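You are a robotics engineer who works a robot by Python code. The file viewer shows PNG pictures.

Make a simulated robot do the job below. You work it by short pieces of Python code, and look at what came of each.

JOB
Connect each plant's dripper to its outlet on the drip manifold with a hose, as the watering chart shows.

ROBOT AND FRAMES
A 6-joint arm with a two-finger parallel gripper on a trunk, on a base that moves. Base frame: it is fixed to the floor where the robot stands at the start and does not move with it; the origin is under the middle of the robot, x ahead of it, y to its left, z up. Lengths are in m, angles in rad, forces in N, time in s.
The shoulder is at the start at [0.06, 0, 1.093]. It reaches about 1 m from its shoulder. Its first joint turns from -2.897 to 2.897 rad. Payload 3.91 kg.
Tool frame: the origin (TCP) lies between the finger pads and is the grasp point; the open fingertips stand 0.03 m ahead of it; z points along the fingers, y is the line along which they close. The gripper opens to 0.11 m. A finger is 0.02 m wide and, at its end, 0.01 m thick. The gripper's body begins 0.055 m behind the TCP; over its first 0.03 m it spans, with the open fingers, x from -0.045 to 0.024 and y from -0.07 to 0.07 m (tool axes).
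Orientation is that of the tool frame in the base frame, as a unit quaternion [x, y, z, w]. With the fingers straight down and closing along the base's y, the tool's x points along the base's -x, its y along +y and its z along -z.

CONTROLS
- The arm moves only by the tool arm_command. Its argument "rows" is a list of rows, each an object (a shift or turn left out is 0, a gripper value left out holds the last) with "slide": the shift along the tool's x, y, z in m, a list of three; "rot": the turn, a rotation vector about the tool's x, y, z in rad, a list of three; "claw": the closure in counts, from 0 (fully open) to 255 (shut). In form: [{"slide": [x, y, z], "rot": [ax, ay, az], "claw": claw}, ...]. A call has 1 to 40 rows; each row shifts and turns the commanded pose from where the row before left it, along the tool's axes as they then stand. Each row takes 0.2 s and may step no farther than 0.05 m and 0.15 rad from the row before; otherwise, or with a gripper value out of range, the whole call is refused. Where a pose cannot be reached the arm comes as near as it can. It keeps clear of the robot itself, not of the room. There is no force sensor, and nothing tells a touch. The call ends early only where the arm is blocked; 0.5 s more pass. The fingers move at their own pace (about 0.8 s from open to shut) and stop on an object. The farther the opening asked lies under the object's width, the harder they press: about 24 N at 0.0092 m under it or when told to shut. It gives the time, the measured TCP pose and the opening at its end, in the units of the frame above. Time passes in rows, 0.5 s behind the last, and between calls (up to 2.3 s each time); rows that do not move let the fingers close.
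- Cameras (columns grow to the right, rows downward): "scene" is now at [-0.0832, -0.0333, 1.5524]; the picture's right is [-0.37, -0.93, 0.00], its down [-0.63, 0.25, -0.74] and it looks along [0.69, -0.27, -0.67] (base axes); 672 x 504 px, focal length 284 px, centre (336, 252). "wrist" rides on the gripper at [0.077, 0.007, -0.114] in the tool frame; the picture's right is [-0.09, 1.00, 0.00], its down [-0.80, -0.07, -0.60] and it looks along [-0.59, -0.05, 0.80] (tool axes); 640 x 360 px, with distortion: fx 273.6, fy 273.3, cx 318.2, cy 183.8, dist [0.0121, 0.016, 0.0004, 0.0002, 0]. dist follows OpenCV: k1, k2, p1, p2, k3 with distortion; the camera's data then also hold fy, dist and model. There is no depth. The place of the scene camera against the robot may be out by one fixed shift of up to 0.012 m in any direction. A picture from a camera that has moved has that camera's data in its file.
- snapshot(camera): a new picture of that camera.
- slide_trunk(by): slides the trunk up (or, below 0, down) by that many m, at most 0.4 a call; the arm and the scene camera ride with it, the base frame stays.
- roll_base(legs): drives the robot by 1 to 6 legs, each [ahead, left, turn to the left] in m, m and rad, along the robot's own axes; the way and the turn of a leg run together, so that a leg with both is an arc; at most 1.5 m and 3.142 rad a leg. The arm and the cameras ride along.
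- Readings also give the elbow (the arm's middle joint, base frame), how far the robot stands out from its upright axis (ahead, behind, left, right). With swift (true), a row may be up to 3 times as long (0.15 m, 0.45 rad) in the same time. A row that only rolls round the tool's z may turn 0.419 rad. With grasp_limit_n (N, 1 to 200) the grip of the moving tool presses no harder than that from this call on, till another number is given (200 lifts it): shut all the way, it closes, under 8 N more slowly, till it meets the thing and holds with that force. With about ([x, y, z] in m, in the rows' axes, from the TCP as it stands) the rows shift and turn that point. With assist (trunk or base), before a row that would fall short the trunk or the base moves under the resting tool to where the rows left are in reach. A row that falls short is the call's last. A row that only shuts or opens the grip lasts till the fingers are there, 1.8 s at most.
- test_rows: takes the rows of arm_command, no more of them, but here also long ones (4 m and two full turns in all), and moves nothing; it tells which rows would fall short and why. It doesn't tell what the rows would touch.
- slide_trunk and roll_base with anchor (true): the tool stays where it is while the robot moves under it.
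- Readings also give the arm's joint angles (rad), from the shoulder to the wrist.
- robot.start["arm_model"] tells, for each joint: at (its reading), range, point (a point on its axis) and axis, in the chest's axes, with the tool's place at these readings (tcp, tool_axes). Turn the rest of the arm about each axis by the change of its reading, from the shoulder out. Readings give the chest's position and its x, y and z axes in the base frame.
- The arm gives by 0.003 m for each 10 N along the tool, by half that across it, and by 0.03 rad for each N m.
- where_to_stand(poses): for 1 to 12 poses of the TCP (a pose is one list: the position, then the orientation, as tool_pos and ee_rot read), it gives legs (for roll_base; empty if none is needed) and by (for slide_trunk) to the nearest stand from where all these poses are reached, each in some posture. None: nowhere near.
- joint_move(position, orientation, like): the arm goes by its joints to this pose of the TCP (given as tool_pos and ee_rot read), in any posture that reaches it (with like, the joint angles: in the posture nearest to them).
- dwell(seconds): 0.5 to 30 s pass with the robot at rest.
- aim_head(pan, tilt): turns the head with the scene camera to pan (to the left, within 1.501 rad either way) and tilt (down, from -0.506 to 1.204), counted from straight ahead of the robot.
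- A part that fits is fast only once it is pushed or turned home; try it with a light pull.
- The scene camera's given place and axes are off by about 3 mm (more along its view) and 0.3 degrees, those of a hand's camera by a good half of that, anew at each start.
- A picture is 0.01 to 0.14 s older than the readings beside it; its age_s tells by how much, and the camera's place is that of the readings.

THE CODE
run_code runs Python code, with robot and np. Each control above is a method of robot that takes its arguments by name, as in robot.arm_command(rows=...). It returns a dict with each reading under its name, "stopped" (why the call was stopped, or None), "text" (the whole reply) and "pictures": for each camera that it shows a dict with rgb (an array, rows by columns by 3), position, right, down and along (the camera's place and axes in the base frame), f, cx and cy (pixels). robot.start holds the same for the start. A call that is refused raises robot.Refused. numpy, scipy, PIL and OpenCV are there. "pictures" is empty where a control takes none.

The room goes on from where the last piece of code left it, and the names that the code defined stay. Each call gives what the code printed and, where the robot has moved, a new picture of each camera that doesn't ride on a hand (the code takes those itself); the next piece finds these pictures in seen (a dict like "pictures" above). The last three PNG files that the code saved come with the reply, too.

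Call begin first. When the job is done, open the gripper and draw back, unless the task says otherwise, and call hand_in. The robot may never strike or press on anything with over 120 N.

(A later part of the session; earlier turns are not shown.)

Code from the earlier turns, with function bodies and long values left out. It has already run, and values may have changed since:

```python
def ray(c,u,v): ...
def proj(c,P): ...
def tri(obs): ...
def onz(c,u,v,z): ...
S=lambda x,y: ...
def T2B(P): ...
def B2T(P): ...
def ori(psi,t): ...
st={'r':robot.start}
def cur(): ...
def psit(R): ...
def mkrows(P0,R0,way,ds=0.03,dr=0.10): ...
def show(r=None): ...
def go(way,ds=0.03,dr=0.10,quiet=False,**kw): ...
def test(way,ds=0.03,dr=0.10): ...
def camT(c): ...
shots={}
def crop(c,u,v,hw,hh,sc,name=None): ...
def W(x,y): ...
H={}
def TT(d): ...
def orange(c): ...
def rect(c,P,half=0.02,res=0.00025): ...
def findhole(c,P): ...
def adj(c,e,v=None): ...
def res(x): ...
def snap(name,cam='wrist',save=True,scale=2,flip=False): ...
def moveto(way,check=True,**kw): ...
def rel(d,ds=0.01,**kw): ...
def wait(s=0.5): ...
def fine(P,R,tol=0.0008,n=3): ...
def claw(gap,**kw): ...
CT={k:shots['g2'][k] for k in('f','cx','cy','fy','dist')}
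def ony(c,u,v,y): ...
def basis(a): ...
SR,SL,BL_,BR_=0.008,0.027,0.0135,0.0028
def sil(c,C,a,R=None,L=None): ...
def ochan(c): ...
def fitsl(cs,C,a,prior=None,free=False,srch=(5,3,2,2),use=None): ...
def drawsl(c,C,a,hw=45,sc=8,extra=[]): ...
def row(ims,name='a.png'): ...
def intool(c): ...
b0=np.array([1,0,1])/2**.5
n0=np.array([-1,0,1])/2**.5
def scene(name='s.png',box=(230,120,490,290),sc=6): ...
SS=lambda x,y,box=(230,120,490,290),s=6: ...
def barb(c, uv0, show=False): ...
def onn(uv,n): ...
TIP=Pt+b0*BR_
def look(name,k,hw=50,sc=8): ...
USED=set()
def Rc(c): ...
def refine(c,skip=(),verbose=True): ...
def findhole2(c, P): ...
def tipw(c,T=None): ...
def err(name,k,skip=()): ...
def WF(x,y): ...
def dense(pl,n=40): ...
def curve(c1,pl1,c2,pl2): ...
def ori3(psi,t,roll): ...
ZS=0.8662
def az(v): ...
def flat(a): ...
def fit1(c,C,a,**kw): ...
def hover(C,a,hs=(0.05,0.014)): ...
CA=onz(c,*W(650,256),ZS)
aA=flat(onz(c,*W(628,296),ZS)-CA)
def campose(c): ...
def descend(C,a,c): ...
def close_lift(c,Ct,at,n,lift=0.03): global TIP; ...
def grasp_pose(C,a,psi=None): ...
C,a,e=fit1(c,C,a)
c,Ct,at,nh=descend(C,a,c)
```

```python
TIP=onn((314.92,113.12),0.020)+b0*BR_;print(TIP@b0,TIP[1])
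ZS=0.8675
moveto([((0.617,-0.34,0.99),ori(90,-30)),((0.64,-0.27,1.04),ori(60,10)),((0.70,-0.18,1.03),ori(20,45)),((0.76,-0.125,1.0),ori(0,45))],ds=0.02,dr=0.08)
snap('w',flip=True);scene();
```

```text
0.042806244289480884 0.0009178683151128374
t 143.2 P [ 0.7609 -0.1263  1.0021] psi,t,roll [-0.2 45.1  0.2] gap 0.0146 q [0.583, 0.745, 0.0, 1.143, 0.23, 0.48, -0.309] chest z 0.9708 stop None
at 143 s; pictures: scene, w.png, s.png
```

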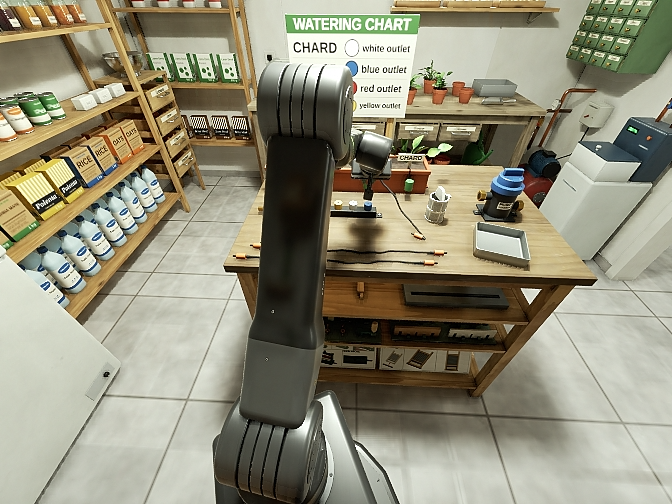

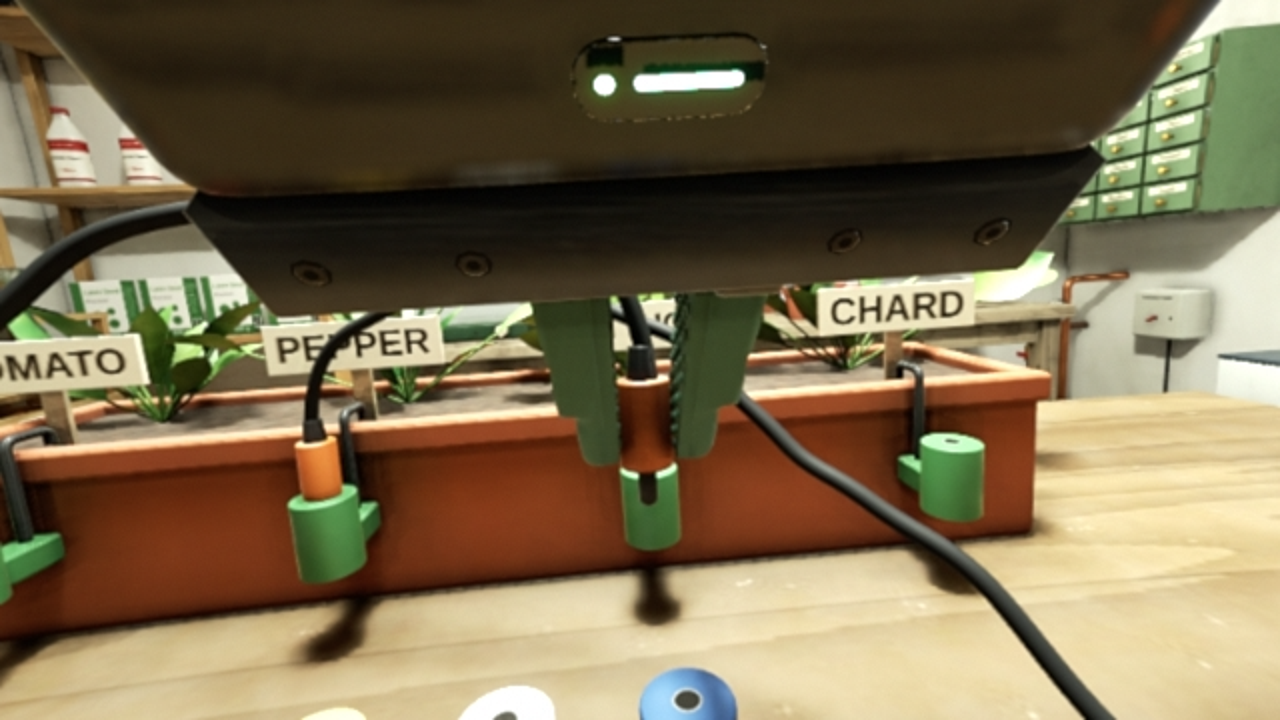

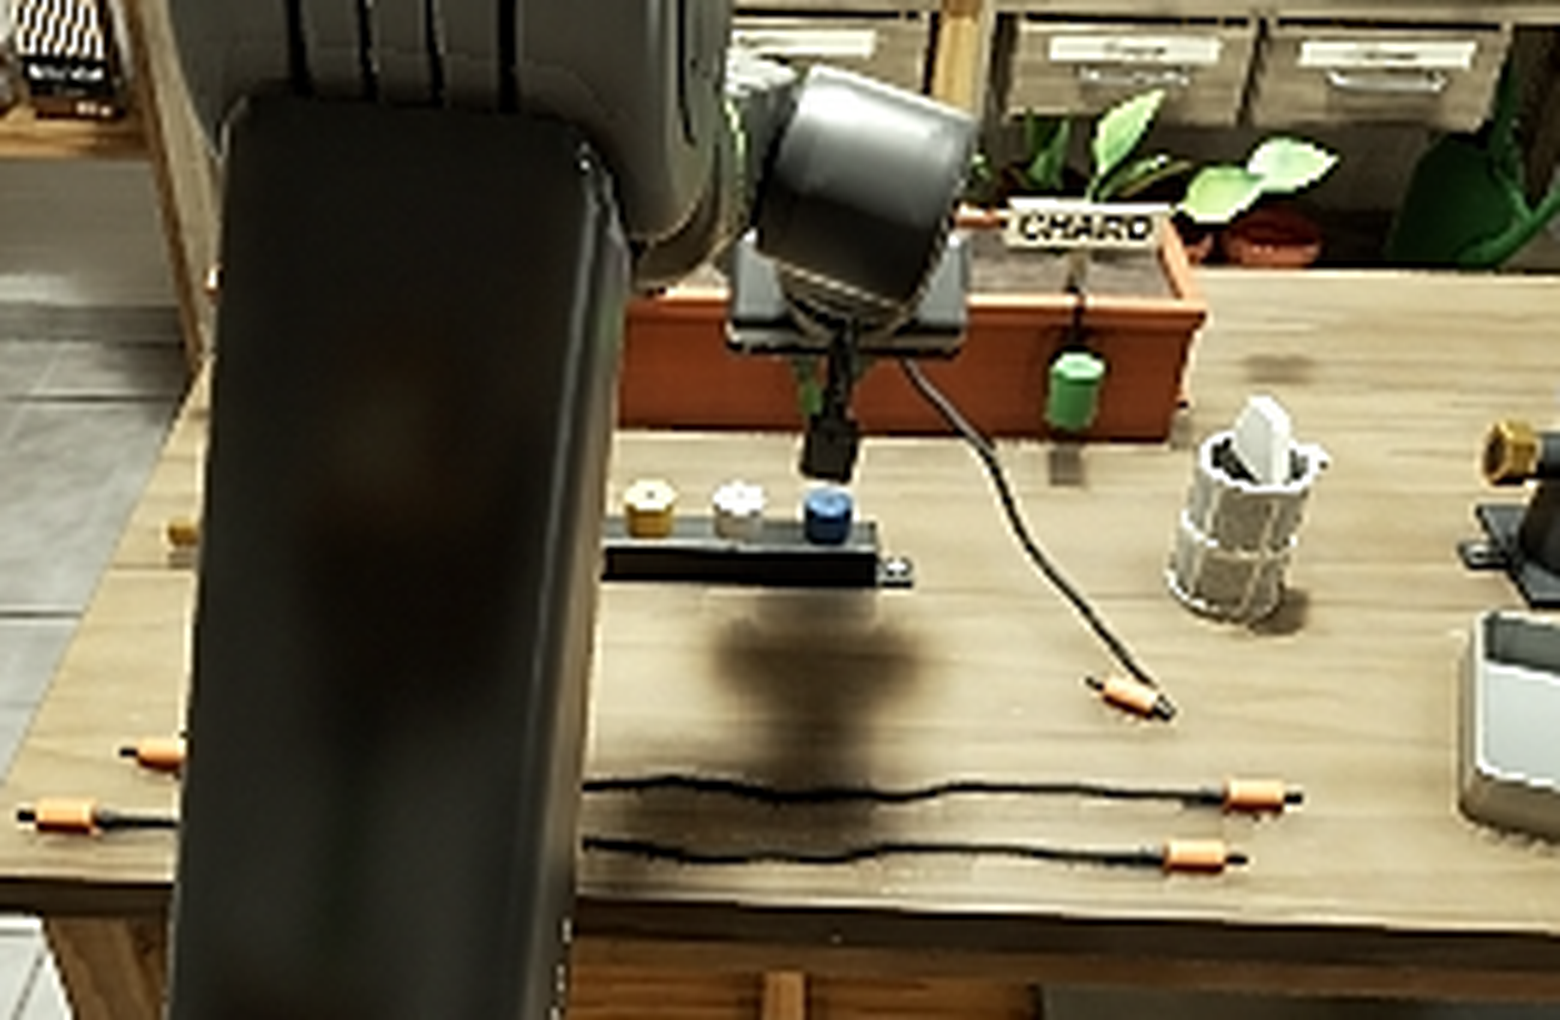

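```python
k='lettuce';Ri=ori(0,45);Pi=H[k]-Ri@TIP
moveto([(Pi+[-0.05,0.003,0.012],Ri),(Pi+[0,0,0.009],Ri)],ds=0.008)
im=look('i1',k);im.save('a.png');d=err('i1',k);snap('w',flip=True);scene();
```

```text
t 146.5 P [ 0.8548 -0.1308  0.9856] psi,t,roll [-0.2 45.1  0.1] gap 0.0146 q [0.567, 0.965, 0.0, 0.791, 0.166, 0.607, -0.23] chest z 0.9708 stop None
holes ['chard', 'lettuce'] res [-0.  -0.2 -0.   0.4] shift mm [ 0.  -0.6  1. ]
tip-hole mm [-0.7  0.5  7.2]
at 148 s; pictures: scene, a.png, w.png, s.png
```

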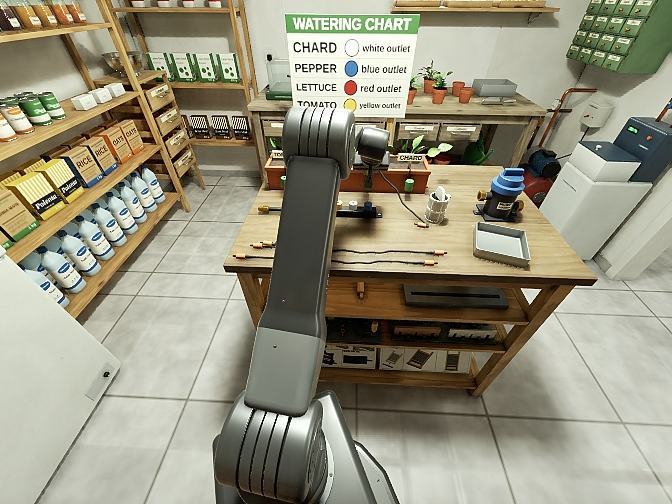

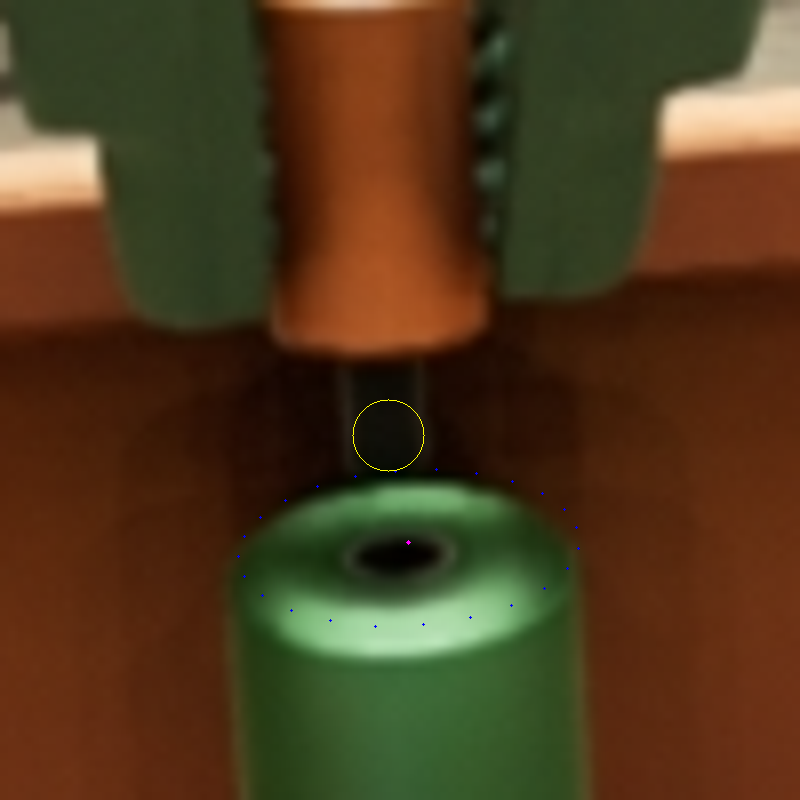

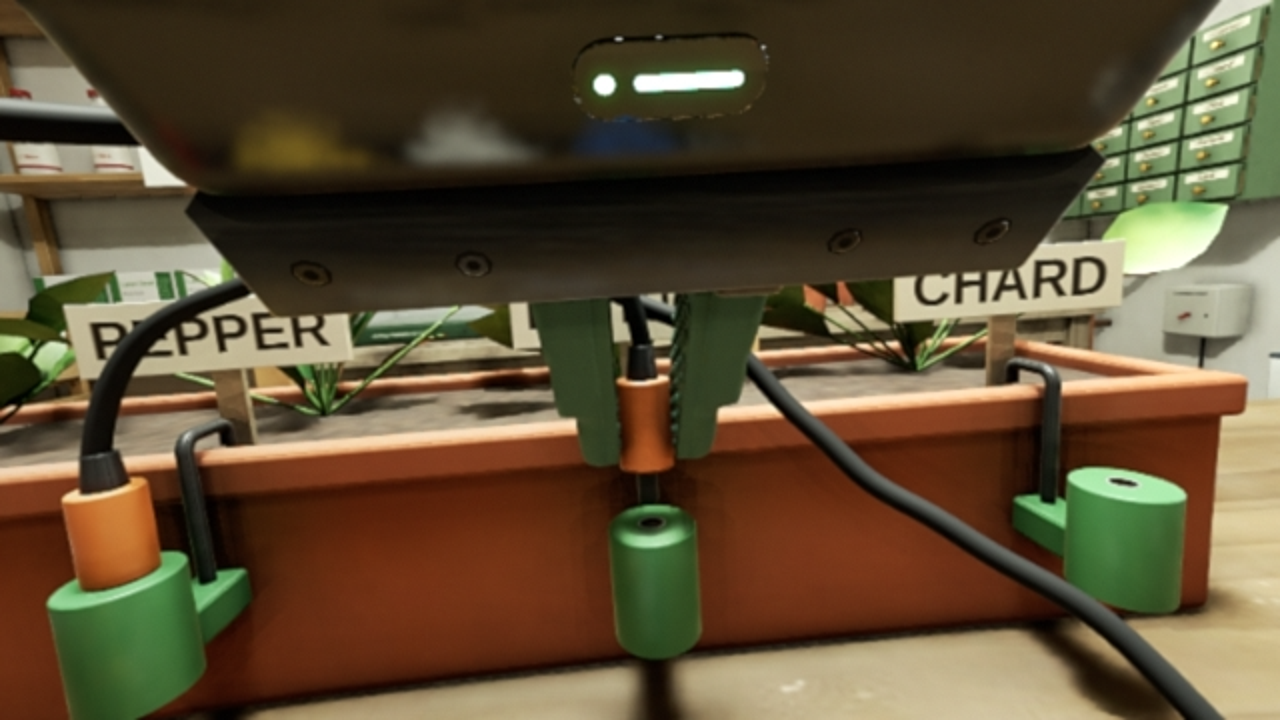

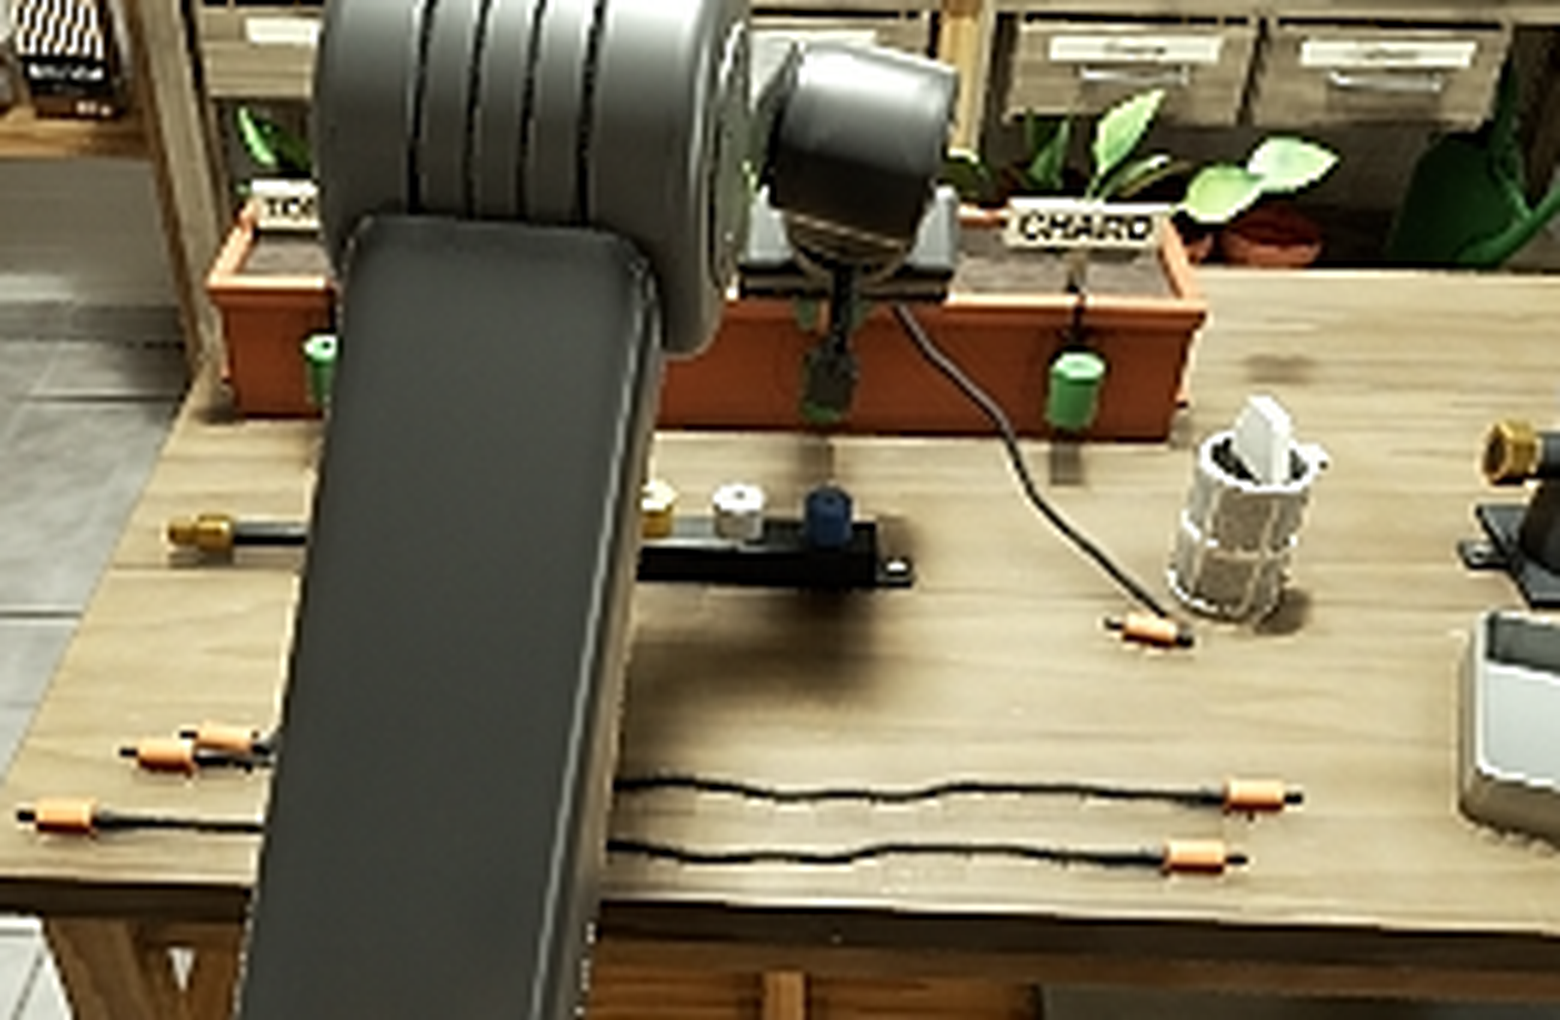

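```python
def enter(k,d):
    rel(-d+[0,0,0.003],ds=0.003);i1=look('i2',k,45,7);d=err('i2',k)
    dxy=-d*np.array([1,1,0]);dxy=dxy if np.linalg.norm(dxy)>0.0006 else dxy*0
    P,R=cur();st['cmd']=(P,R);go([(P+dxy*0.7,R),(P+dxy*0.7+[0,0,-d[2]-0.0055],R)],ds=0.002)
    i2=look('i3',k,45,7);d=err('i3',k,[k]);row([i1,i2]);return d
d=enter(k,d)
```

```text
t 149.2 P [ 0.8562 -0.1314  0.9805] psi,t,roll [-0.2 45.1  0.1] gap 0.0146 q [0.567, 0.972, 0.0, 0.789, 0.168, 0.602, -0.232] chest z 0.9708 stop None
holes ['chard', 'lettuce'] res [-0.  -0.3 -0.   0.3] shift mm [ 0.1 -0.1  0.1]
tip-hole mm [ 1.7 -0.6  3.4]
t 151.4 P [ 0.8557 -0.131   0.9749] psi,t,roll [ 0.2 45.5 -0.1] gap 0.0146 q [0.569, 0.977, 0.0, 0.799, 0.183, 0.583, -0.255] chest z 0.9708 stop None
holes ['chard'] res [0. 0.] shift mm [ 0.1 -0.   0.4]
tip-hole mm [ 0.7 -0.2 -3.9]
at 152 s; pictures: scene, a.png
```

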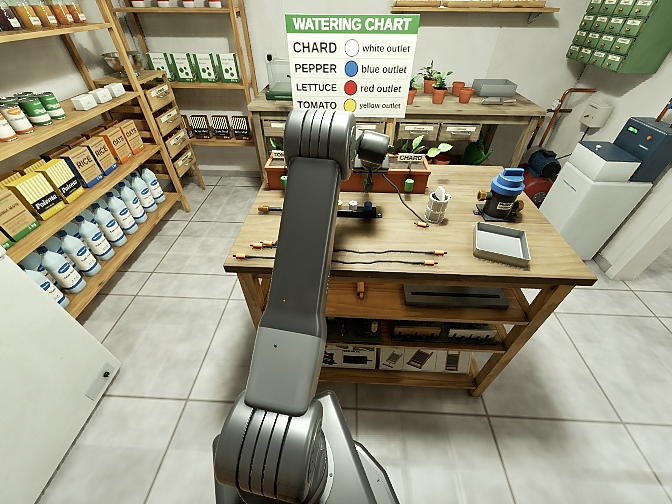

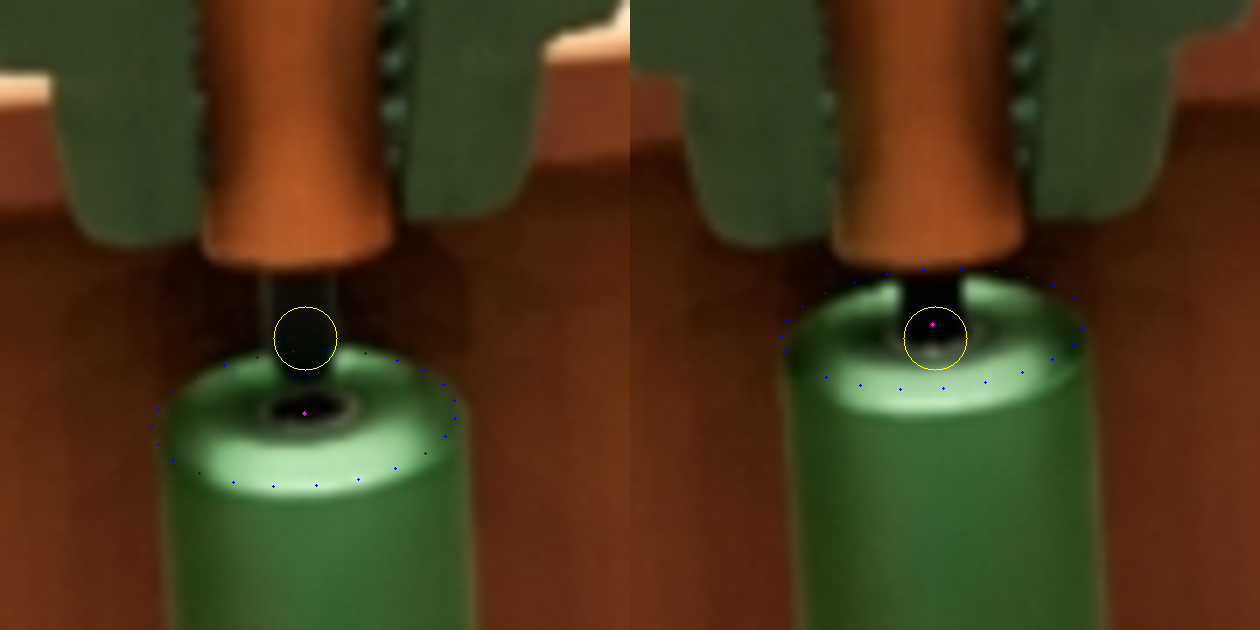

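```python
def steps(k,dzs):
    ims=[]
    for dz in dzs:
        rel([0,0,dz],ds=0.002);ims.append(look('i5',k,45,7));err('i5',k,[k])
    row(ims)
steps(k,[-0.007,-0.005,-0.003])
```

```text
t 153.5 P [ 0.8549 -0.1317  0.9702] psi,t,roll [ 0.2 45.9 -0.2] gap 0.0146 q [0.569, 0.981, 0.0, 0.806, 0.188, 0.565, -0.262] chest z 0.9709 stop None
holes ['chard'] res [-0.  0.] shift mm [-0.2 -0.4  0.4]
tip-hole mm [ 0.6  0.  -7.5]
t 155.0 P [ 0.8551 -0.1309  0.967 ] psi,t,roll [ 0.3 45.9 -0.1] gap 0.0146 q [0.571, 0.984, 0.0, 0.81, 0.192, 0.559, -0.267] chest z 0.9716 stop None
holes ['chard'] res [0. 0.] shift mm [0.2 0.1 0.4]
tip-hole mm [  1.3  -0.3 -11.9]
t 156.1 P [ 0.8565 -0.1308  0.9657] psi,t,roll [ 0.3 46.   0. ] gap 0.0146 q [0.571, 0.986, 0.0, 0.81, 0.199, 0.555, -0.272] chest z 0.9718 stop None
holes ['chard'] res [-0. -0.] shift mm [-0.1 -0.  -0.2]
tip-hole mm [  1.5  -0.9 -12.5]
at 157 s; pictures: scene, a.png
```

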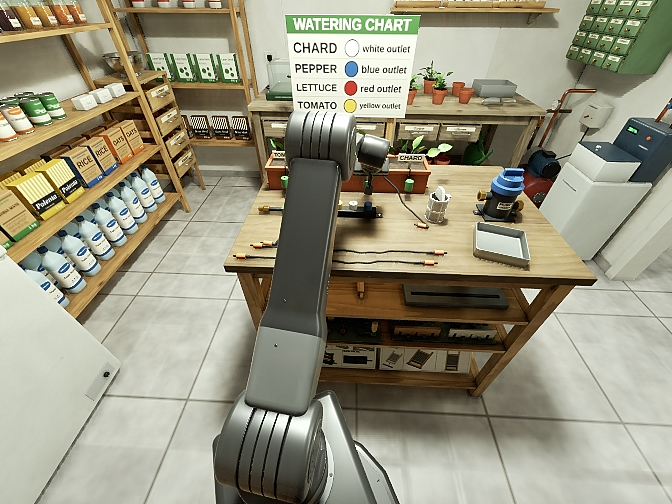

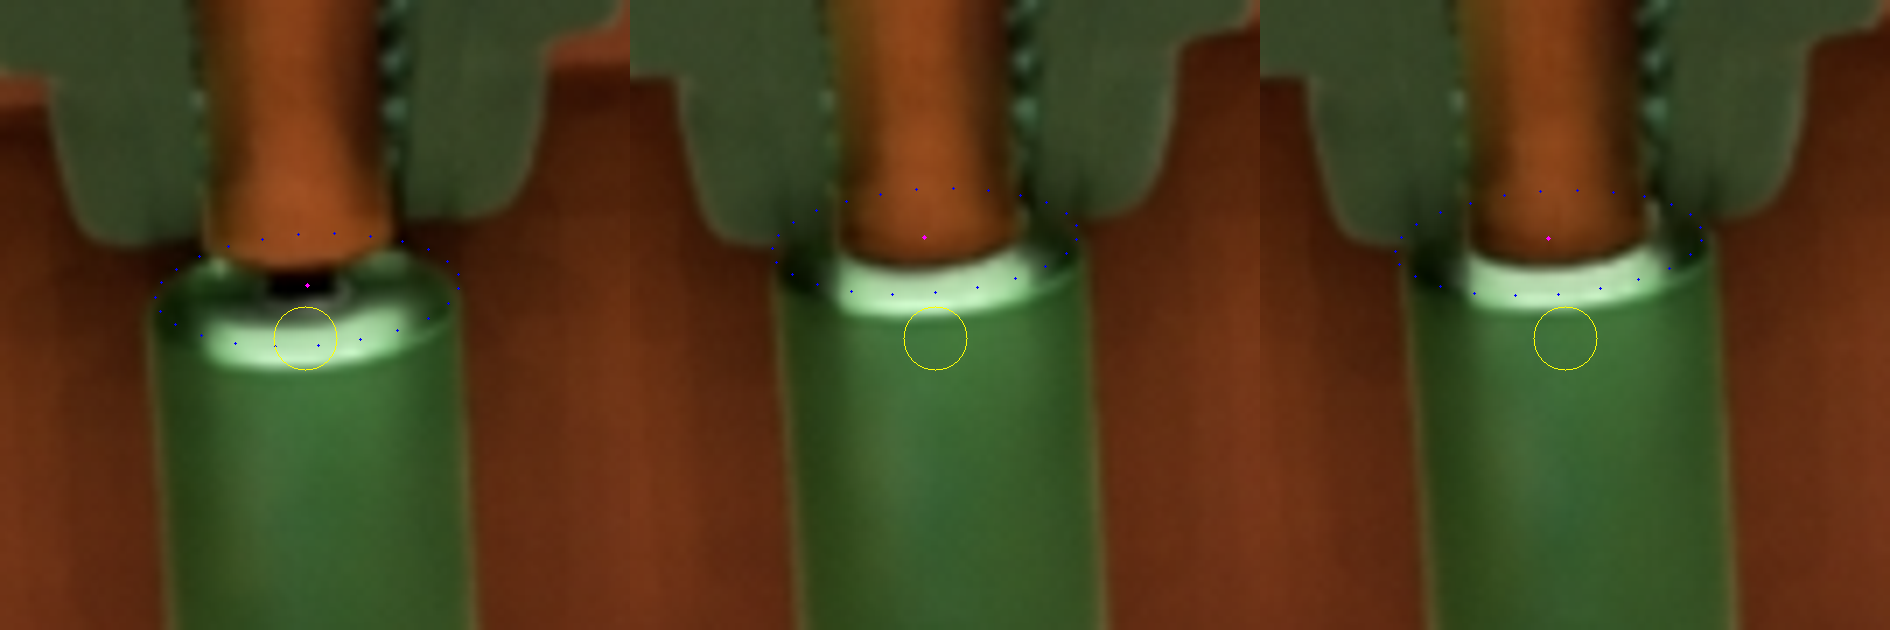

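```python
def finish(k,back=0.05):
    ims=[]
    rel([0,0,0.0115],ds=0.003);ims.append(look('i5',k,45,7));err('i5',k,[k])
    rel([0,0,-0.0115],ds=0.003);err_=look('i5',k,45,7);err('i5',k,[k])
    rel([0,0,0.0075],ds=0.004)
    claw(0.034);ims.append(look('i6',k,45,7))
    P,R=cur();h=flat(R[:,2]);rel(-h*back+[0,0,back*0.4],ds=0.012);ims.append(look('i7',k,45,7))
    row(ims);USED.add(k)
finish(k)
moveto([((0.70,-0.14,1.02),ori(0,40)),((0.62,-0.12,1.10),ori(0,10))],ds=0.02);snap('w',flip=True)
moveto([((0.56,-0.28,1.12),ori(0,0))]);scene();
```

```text
t 160.2 P [ 0.8571 -0.1308  0.9662] psi,t,roll [ 0.3 44.9  0.1] gap 0.0146 q [0.571, 0.984, 0.0, 0.801, 0.188, 0.583, -0.26] chest z 0.9717 stop None
holes ['chard'] res [ 0.  -0.1] shift mm [ 0.1  0.4 -1.3]
tip-hole mm [  0.7  -0.  -12. ]
t 161.2 P [ 0.8565 -0.1308  0.9657] psi,t,roll [ 0.3 45.9  0. ] gap 0.0146 q [0.571, 0.986, 0.0, 0.812, 0.197, 0.557, -0.269] chest z 0.9719 stop None
holes ['chard'] res [-0.  -0.1] shift mm [-0.5 -0.2 -0.6]
tip-hole mm [  0.1   0.3 -12.1]
t 161.8 P [ 0.8568 -0.1307  0.9659] psi,t,roll [ 0.3 45.3  0. ] gap 0.0146 q [0.571, 0.984, 0.0, 0.806, 0.19, 0.569, -0.262] chest z 0.972 stop None
t 162.6 P [ 0.8546 -0.1317  0.9662] psi,t,roll [ 0.1 44.9 -0. ] gap 0.0338 q [0.569, 0.984, 0.0, 0.805, 0.183, 0.581, -0.255] chest z 0.9721 stop None
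t 164.6 P [ 0.8063 -0.1296  0.9873] psi,t,roll [ 0.2 44.7 -0. ] gap 0.0338 q [0.579, 0.853, 0.0, 0.991, 0.215, 0.529, -0.295] chest z 0.9721 stop None
t 168.0 P [ 0.6176 -0.1212  1.0996] psi,t,roll [-0.2 10.1 -0. ] gap 0.0338 q [0.579, 0.55, 0.0, 1.052, 0.024, 1.363, -0.15] chest z 0.9711 stop None
t 169.9 P [ 0.5605 -0.2807  1.1172] psi,t,roll [0.  0.1 0.2] gap 0.0338 q [0.862, 0.653, 0.0, 0.834, 0.003, 1.653, -0.433] chest z 0.9711 stop None
at 170 s; pictures: scene, a.png, w.png, s.png
```

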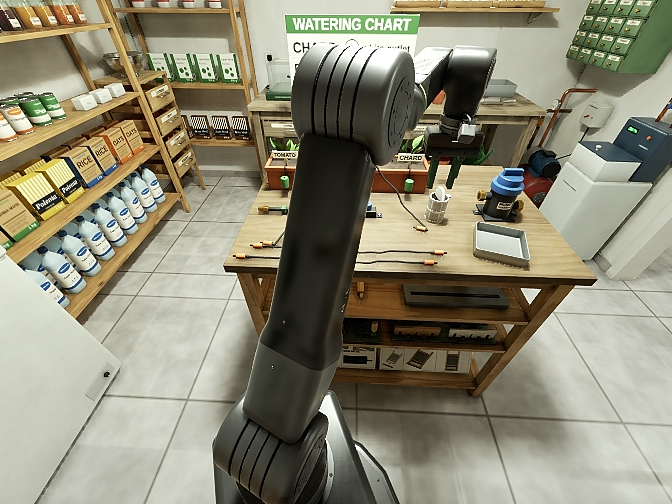

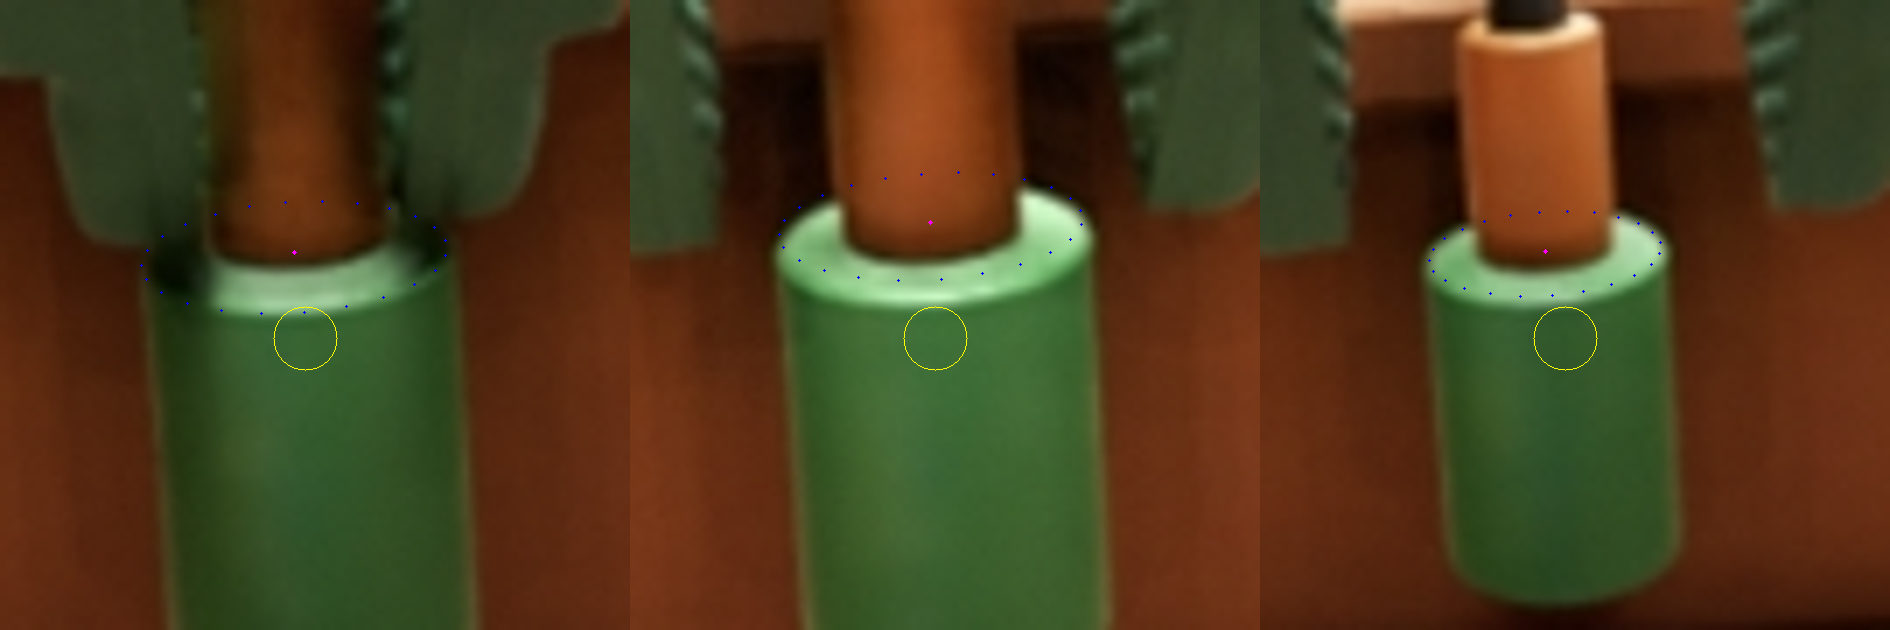

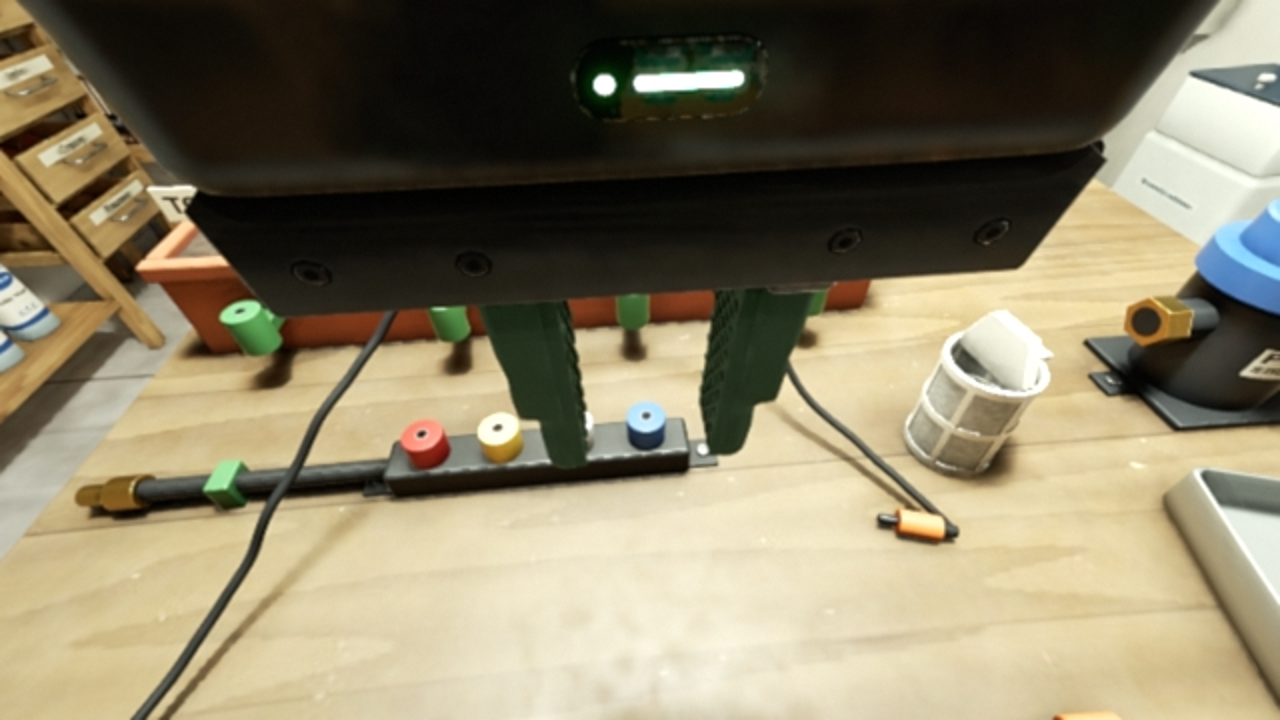

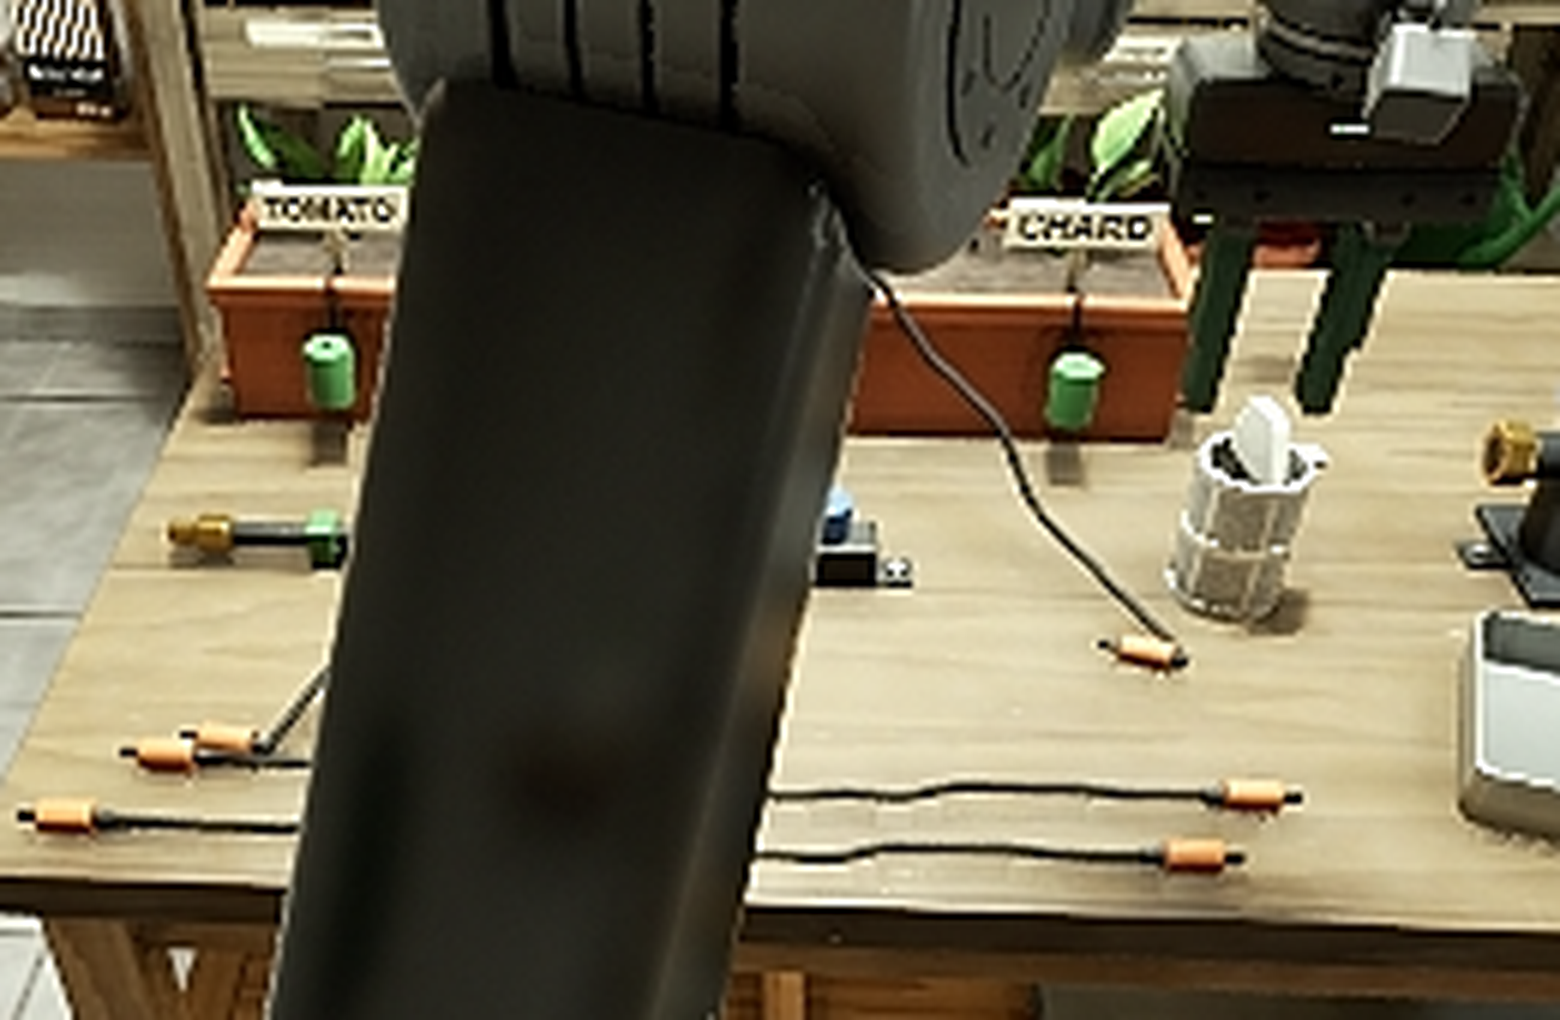

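```python
claw(0.11)
moveto([((0.66,-0.27,1.05),ori(60,-30))]);snap('n1')
moveto([((0.56,-0.1,1.12),ori(0,-10)),((0.58,0.12,1.08),ori(-80,-35))]);snap('n2')
moveto([((0.57,0.15,0.98),ori(-90,-45))]);snap('n3');
```

```text
t 171.3 P [ 0.5602 -0.2806  1.1171] psi,t,roll [ 0.   0.  -0.1] gap 0.1095 q [0.86, 0.651, 0.0, 0.84, -0.002, 1.648, -0.431] chest z 0.9711 stop None
t 174.2 P [ 0.6618 -0.2685  1.0511] psi,t,roll [ 60.3 -30.1  -0.1] gap 0.1095 q [0.648, 0.965, 0.0, 0.632, -0.506, 1.695, -1.295] chest z 0.9711 stop None
t 180.0 P [0.5799 0.1183 1.0807] psi,t,roll [-80.  -35.3   0. ] gap 0.1095 q [0.375, 0.567, 0.0, 1.073, 0.611, 1.58, 1.433] chest z 0.9706 stop None
t 181.3 P [0.5703 0.15   0.9813] psi,t,roll [-90.2 -44.9  -0. ] gap 0.1095 q [0.382, 0.628, 0.0, 1.312, 0.829, 1.276, 1.335] chest z 0.9706 stop None
at 181 s; pictures: scene, n1.png, n2.png, n3.png
```

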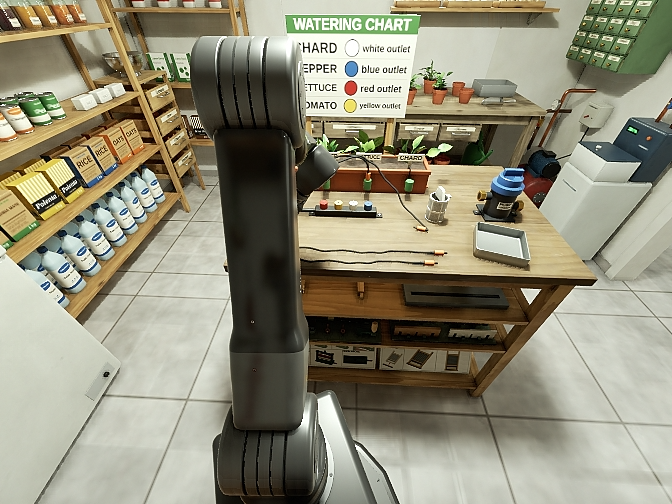

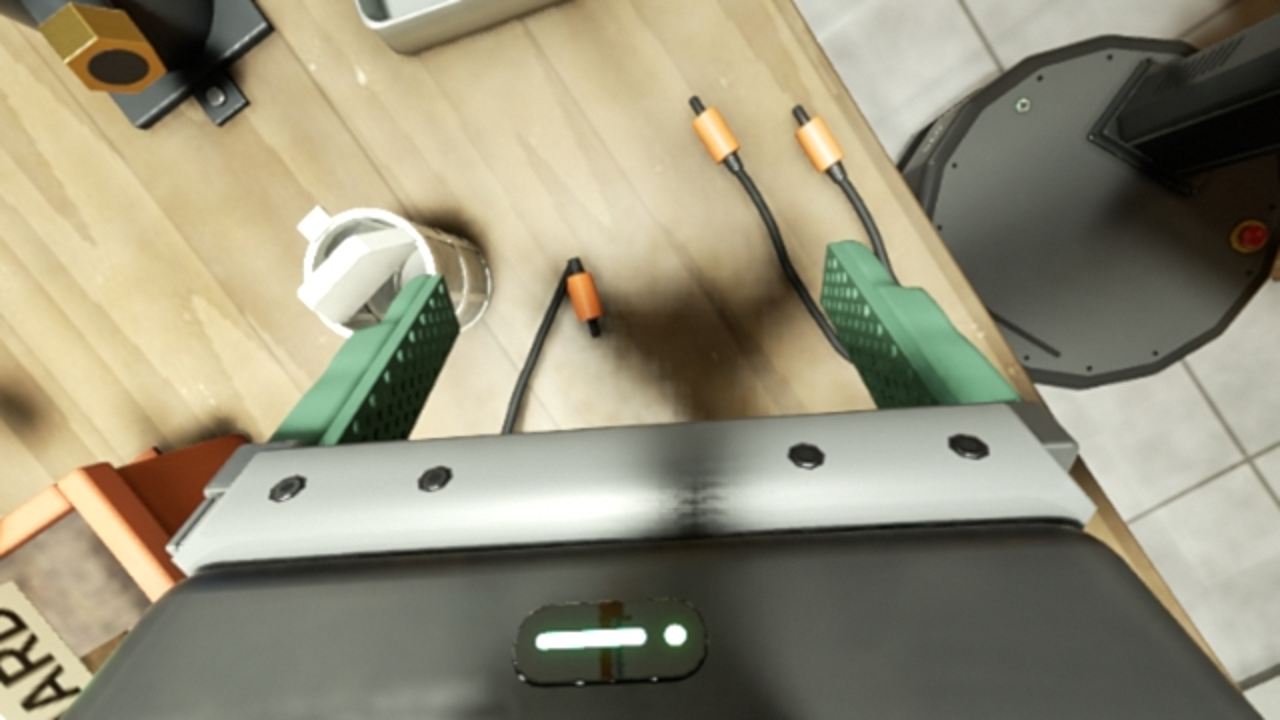

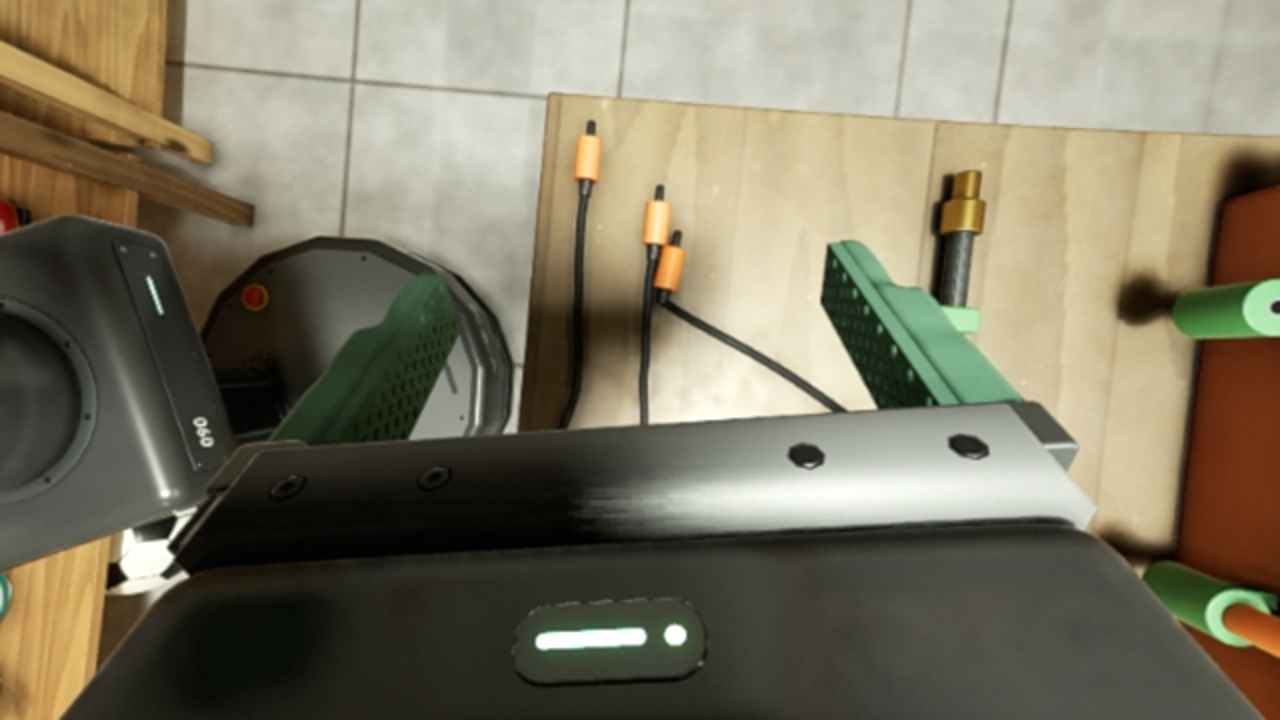

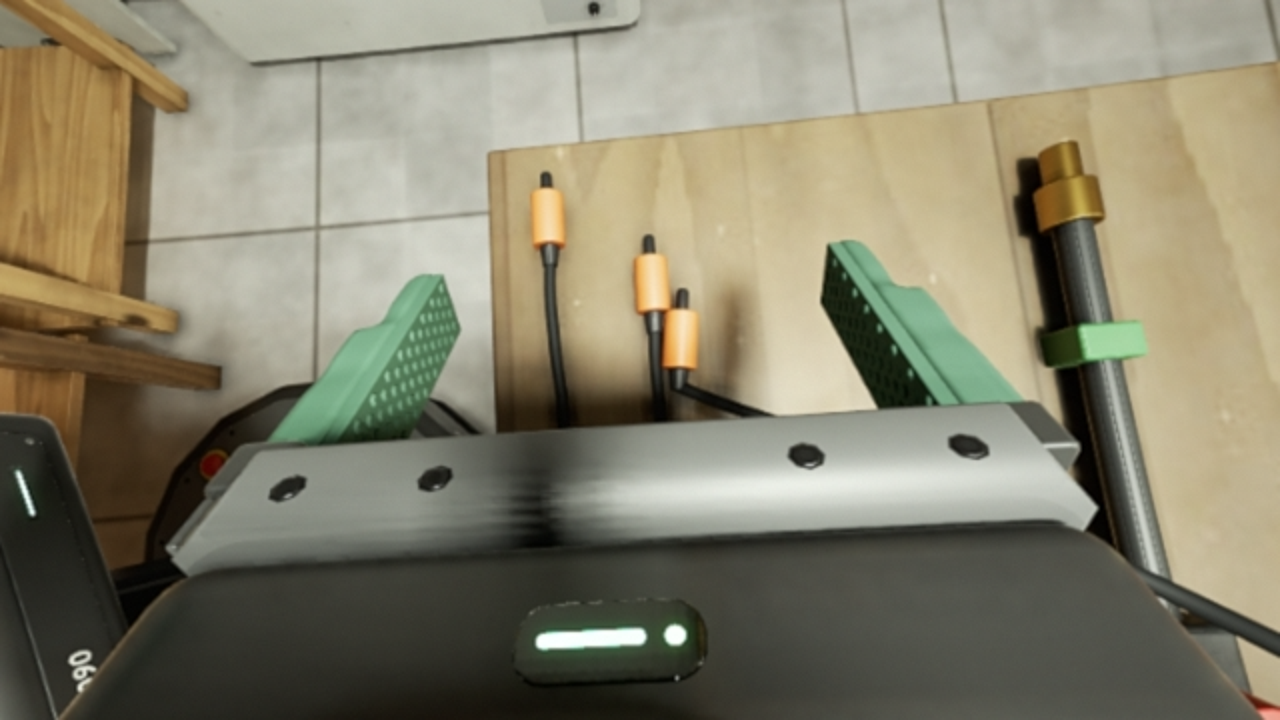

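```python
pn1=[W(*q) for q in [(568,272),(555,305),(540,340),(522,385),(507,432)]]
pw=[WF(*q) for q in [(950,527),(915,495),(880,463),(845,432),(810,400),(790,368)]]
cu=curve(shots['n1'],pn1,shots['w'],pw)
print('tail',onz(shots['n1'],*W(573,260),ZS),'tip',onz(shots['n1'],*W(596,336),ZS))
print('filter tab',tri([(shots['n1'],*W(313,220)),(shots['w'],*WF(1046,354))]))
print('handle top',tri([(shots['n1'],*W(301,292)),(shots['k1'],*W(433,178)),(shots['m3'],*W(262,14))]))
print('B tail',onz(shots['n3'],*W(679,388),ZS),onz(shots['n3'],*W(682,290),ZS))
```

```text
[ 0.6845 -0.3184  0.8712] 0.2
[ 0.701  -0.3063  0.8762] 0.3
[ 0.7189 -0.2944  0.8802] 0.1
[ 0.7409 -0.2788  0.8855] 0.3
[ 0.7608 -0.2614  0.8943] 0.3
tail [ 0.6786 -0.3229  0.8675] tip [ 0.6924 -0.2787  0.8675]
filter tab (array([ 0.7559, -0.3895,  0.9488]), [[0.5, -2.0], [1.5, 0.7]])
handle top (array([ 0.7606, -0.3496,  0.9874]), [[1.2, 2.1], [1.0, -2.2], [-1.6, -0.1]])
B tail [0.5838 0.15   0.8675] [0.5887 0.1965 0.8675]
at 181 s; pictures: none, as the robot has not moved
```

```python
Rh=ori3(36,0,-32);print(Rh[:,2])
G=np.array([0.727,-0.289,0.882]);Ph=G-Rh[:,2]*0.022
moveto([((0.56,0.12,1.12),ori(-70,-30)),((0.56,-0.12,1.12),ori(0,0)),(Ph-Rh[:,2]*0.12,Rh)])
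claw(0.024)
moveto([(Ph-Rh[:,2]*0.03,Rh)],ds=0.015);c=snap('m1');print(proj(c,G)*2,proj(CT,[0,0,0.052])*2);scene();
```

```text
[ 0.3115 -0.4287 -0.848 ]
t 187.5 P [ 0.6832 -0.2288  1.0013] psi,t,roll [ 36.2   0.2 -32.1] gap 0.1095 q [0.618, 0.74, 0.0, 1.196, -0.508, 0.84, -0.545] chest z 0.9715 stop None
t 189.0 P [ 0.6834 -0.2292  1.0015] psi,t,roll [ 36.1  -0.1 -31.8] gap 0.0243 q [0.618, 0.742, 0.0, 1.19, -0.503, 0.848, -0.552] chest z 0.9715 stop None
t 190.8 P [ 0.7121 -0.2662  0.9259] psi,t,roll [ 36.2  -0.  -32.3] gap 0.0243 q [0.668, 0.902, 0.0, 1.138, -0.55, 0.724, -0.522] chest z 0.9715 stop None
[632.8482 259.11  ] [631.2582 256.0371]
at 191 s; pictures: scene, m1.png, s.png
```

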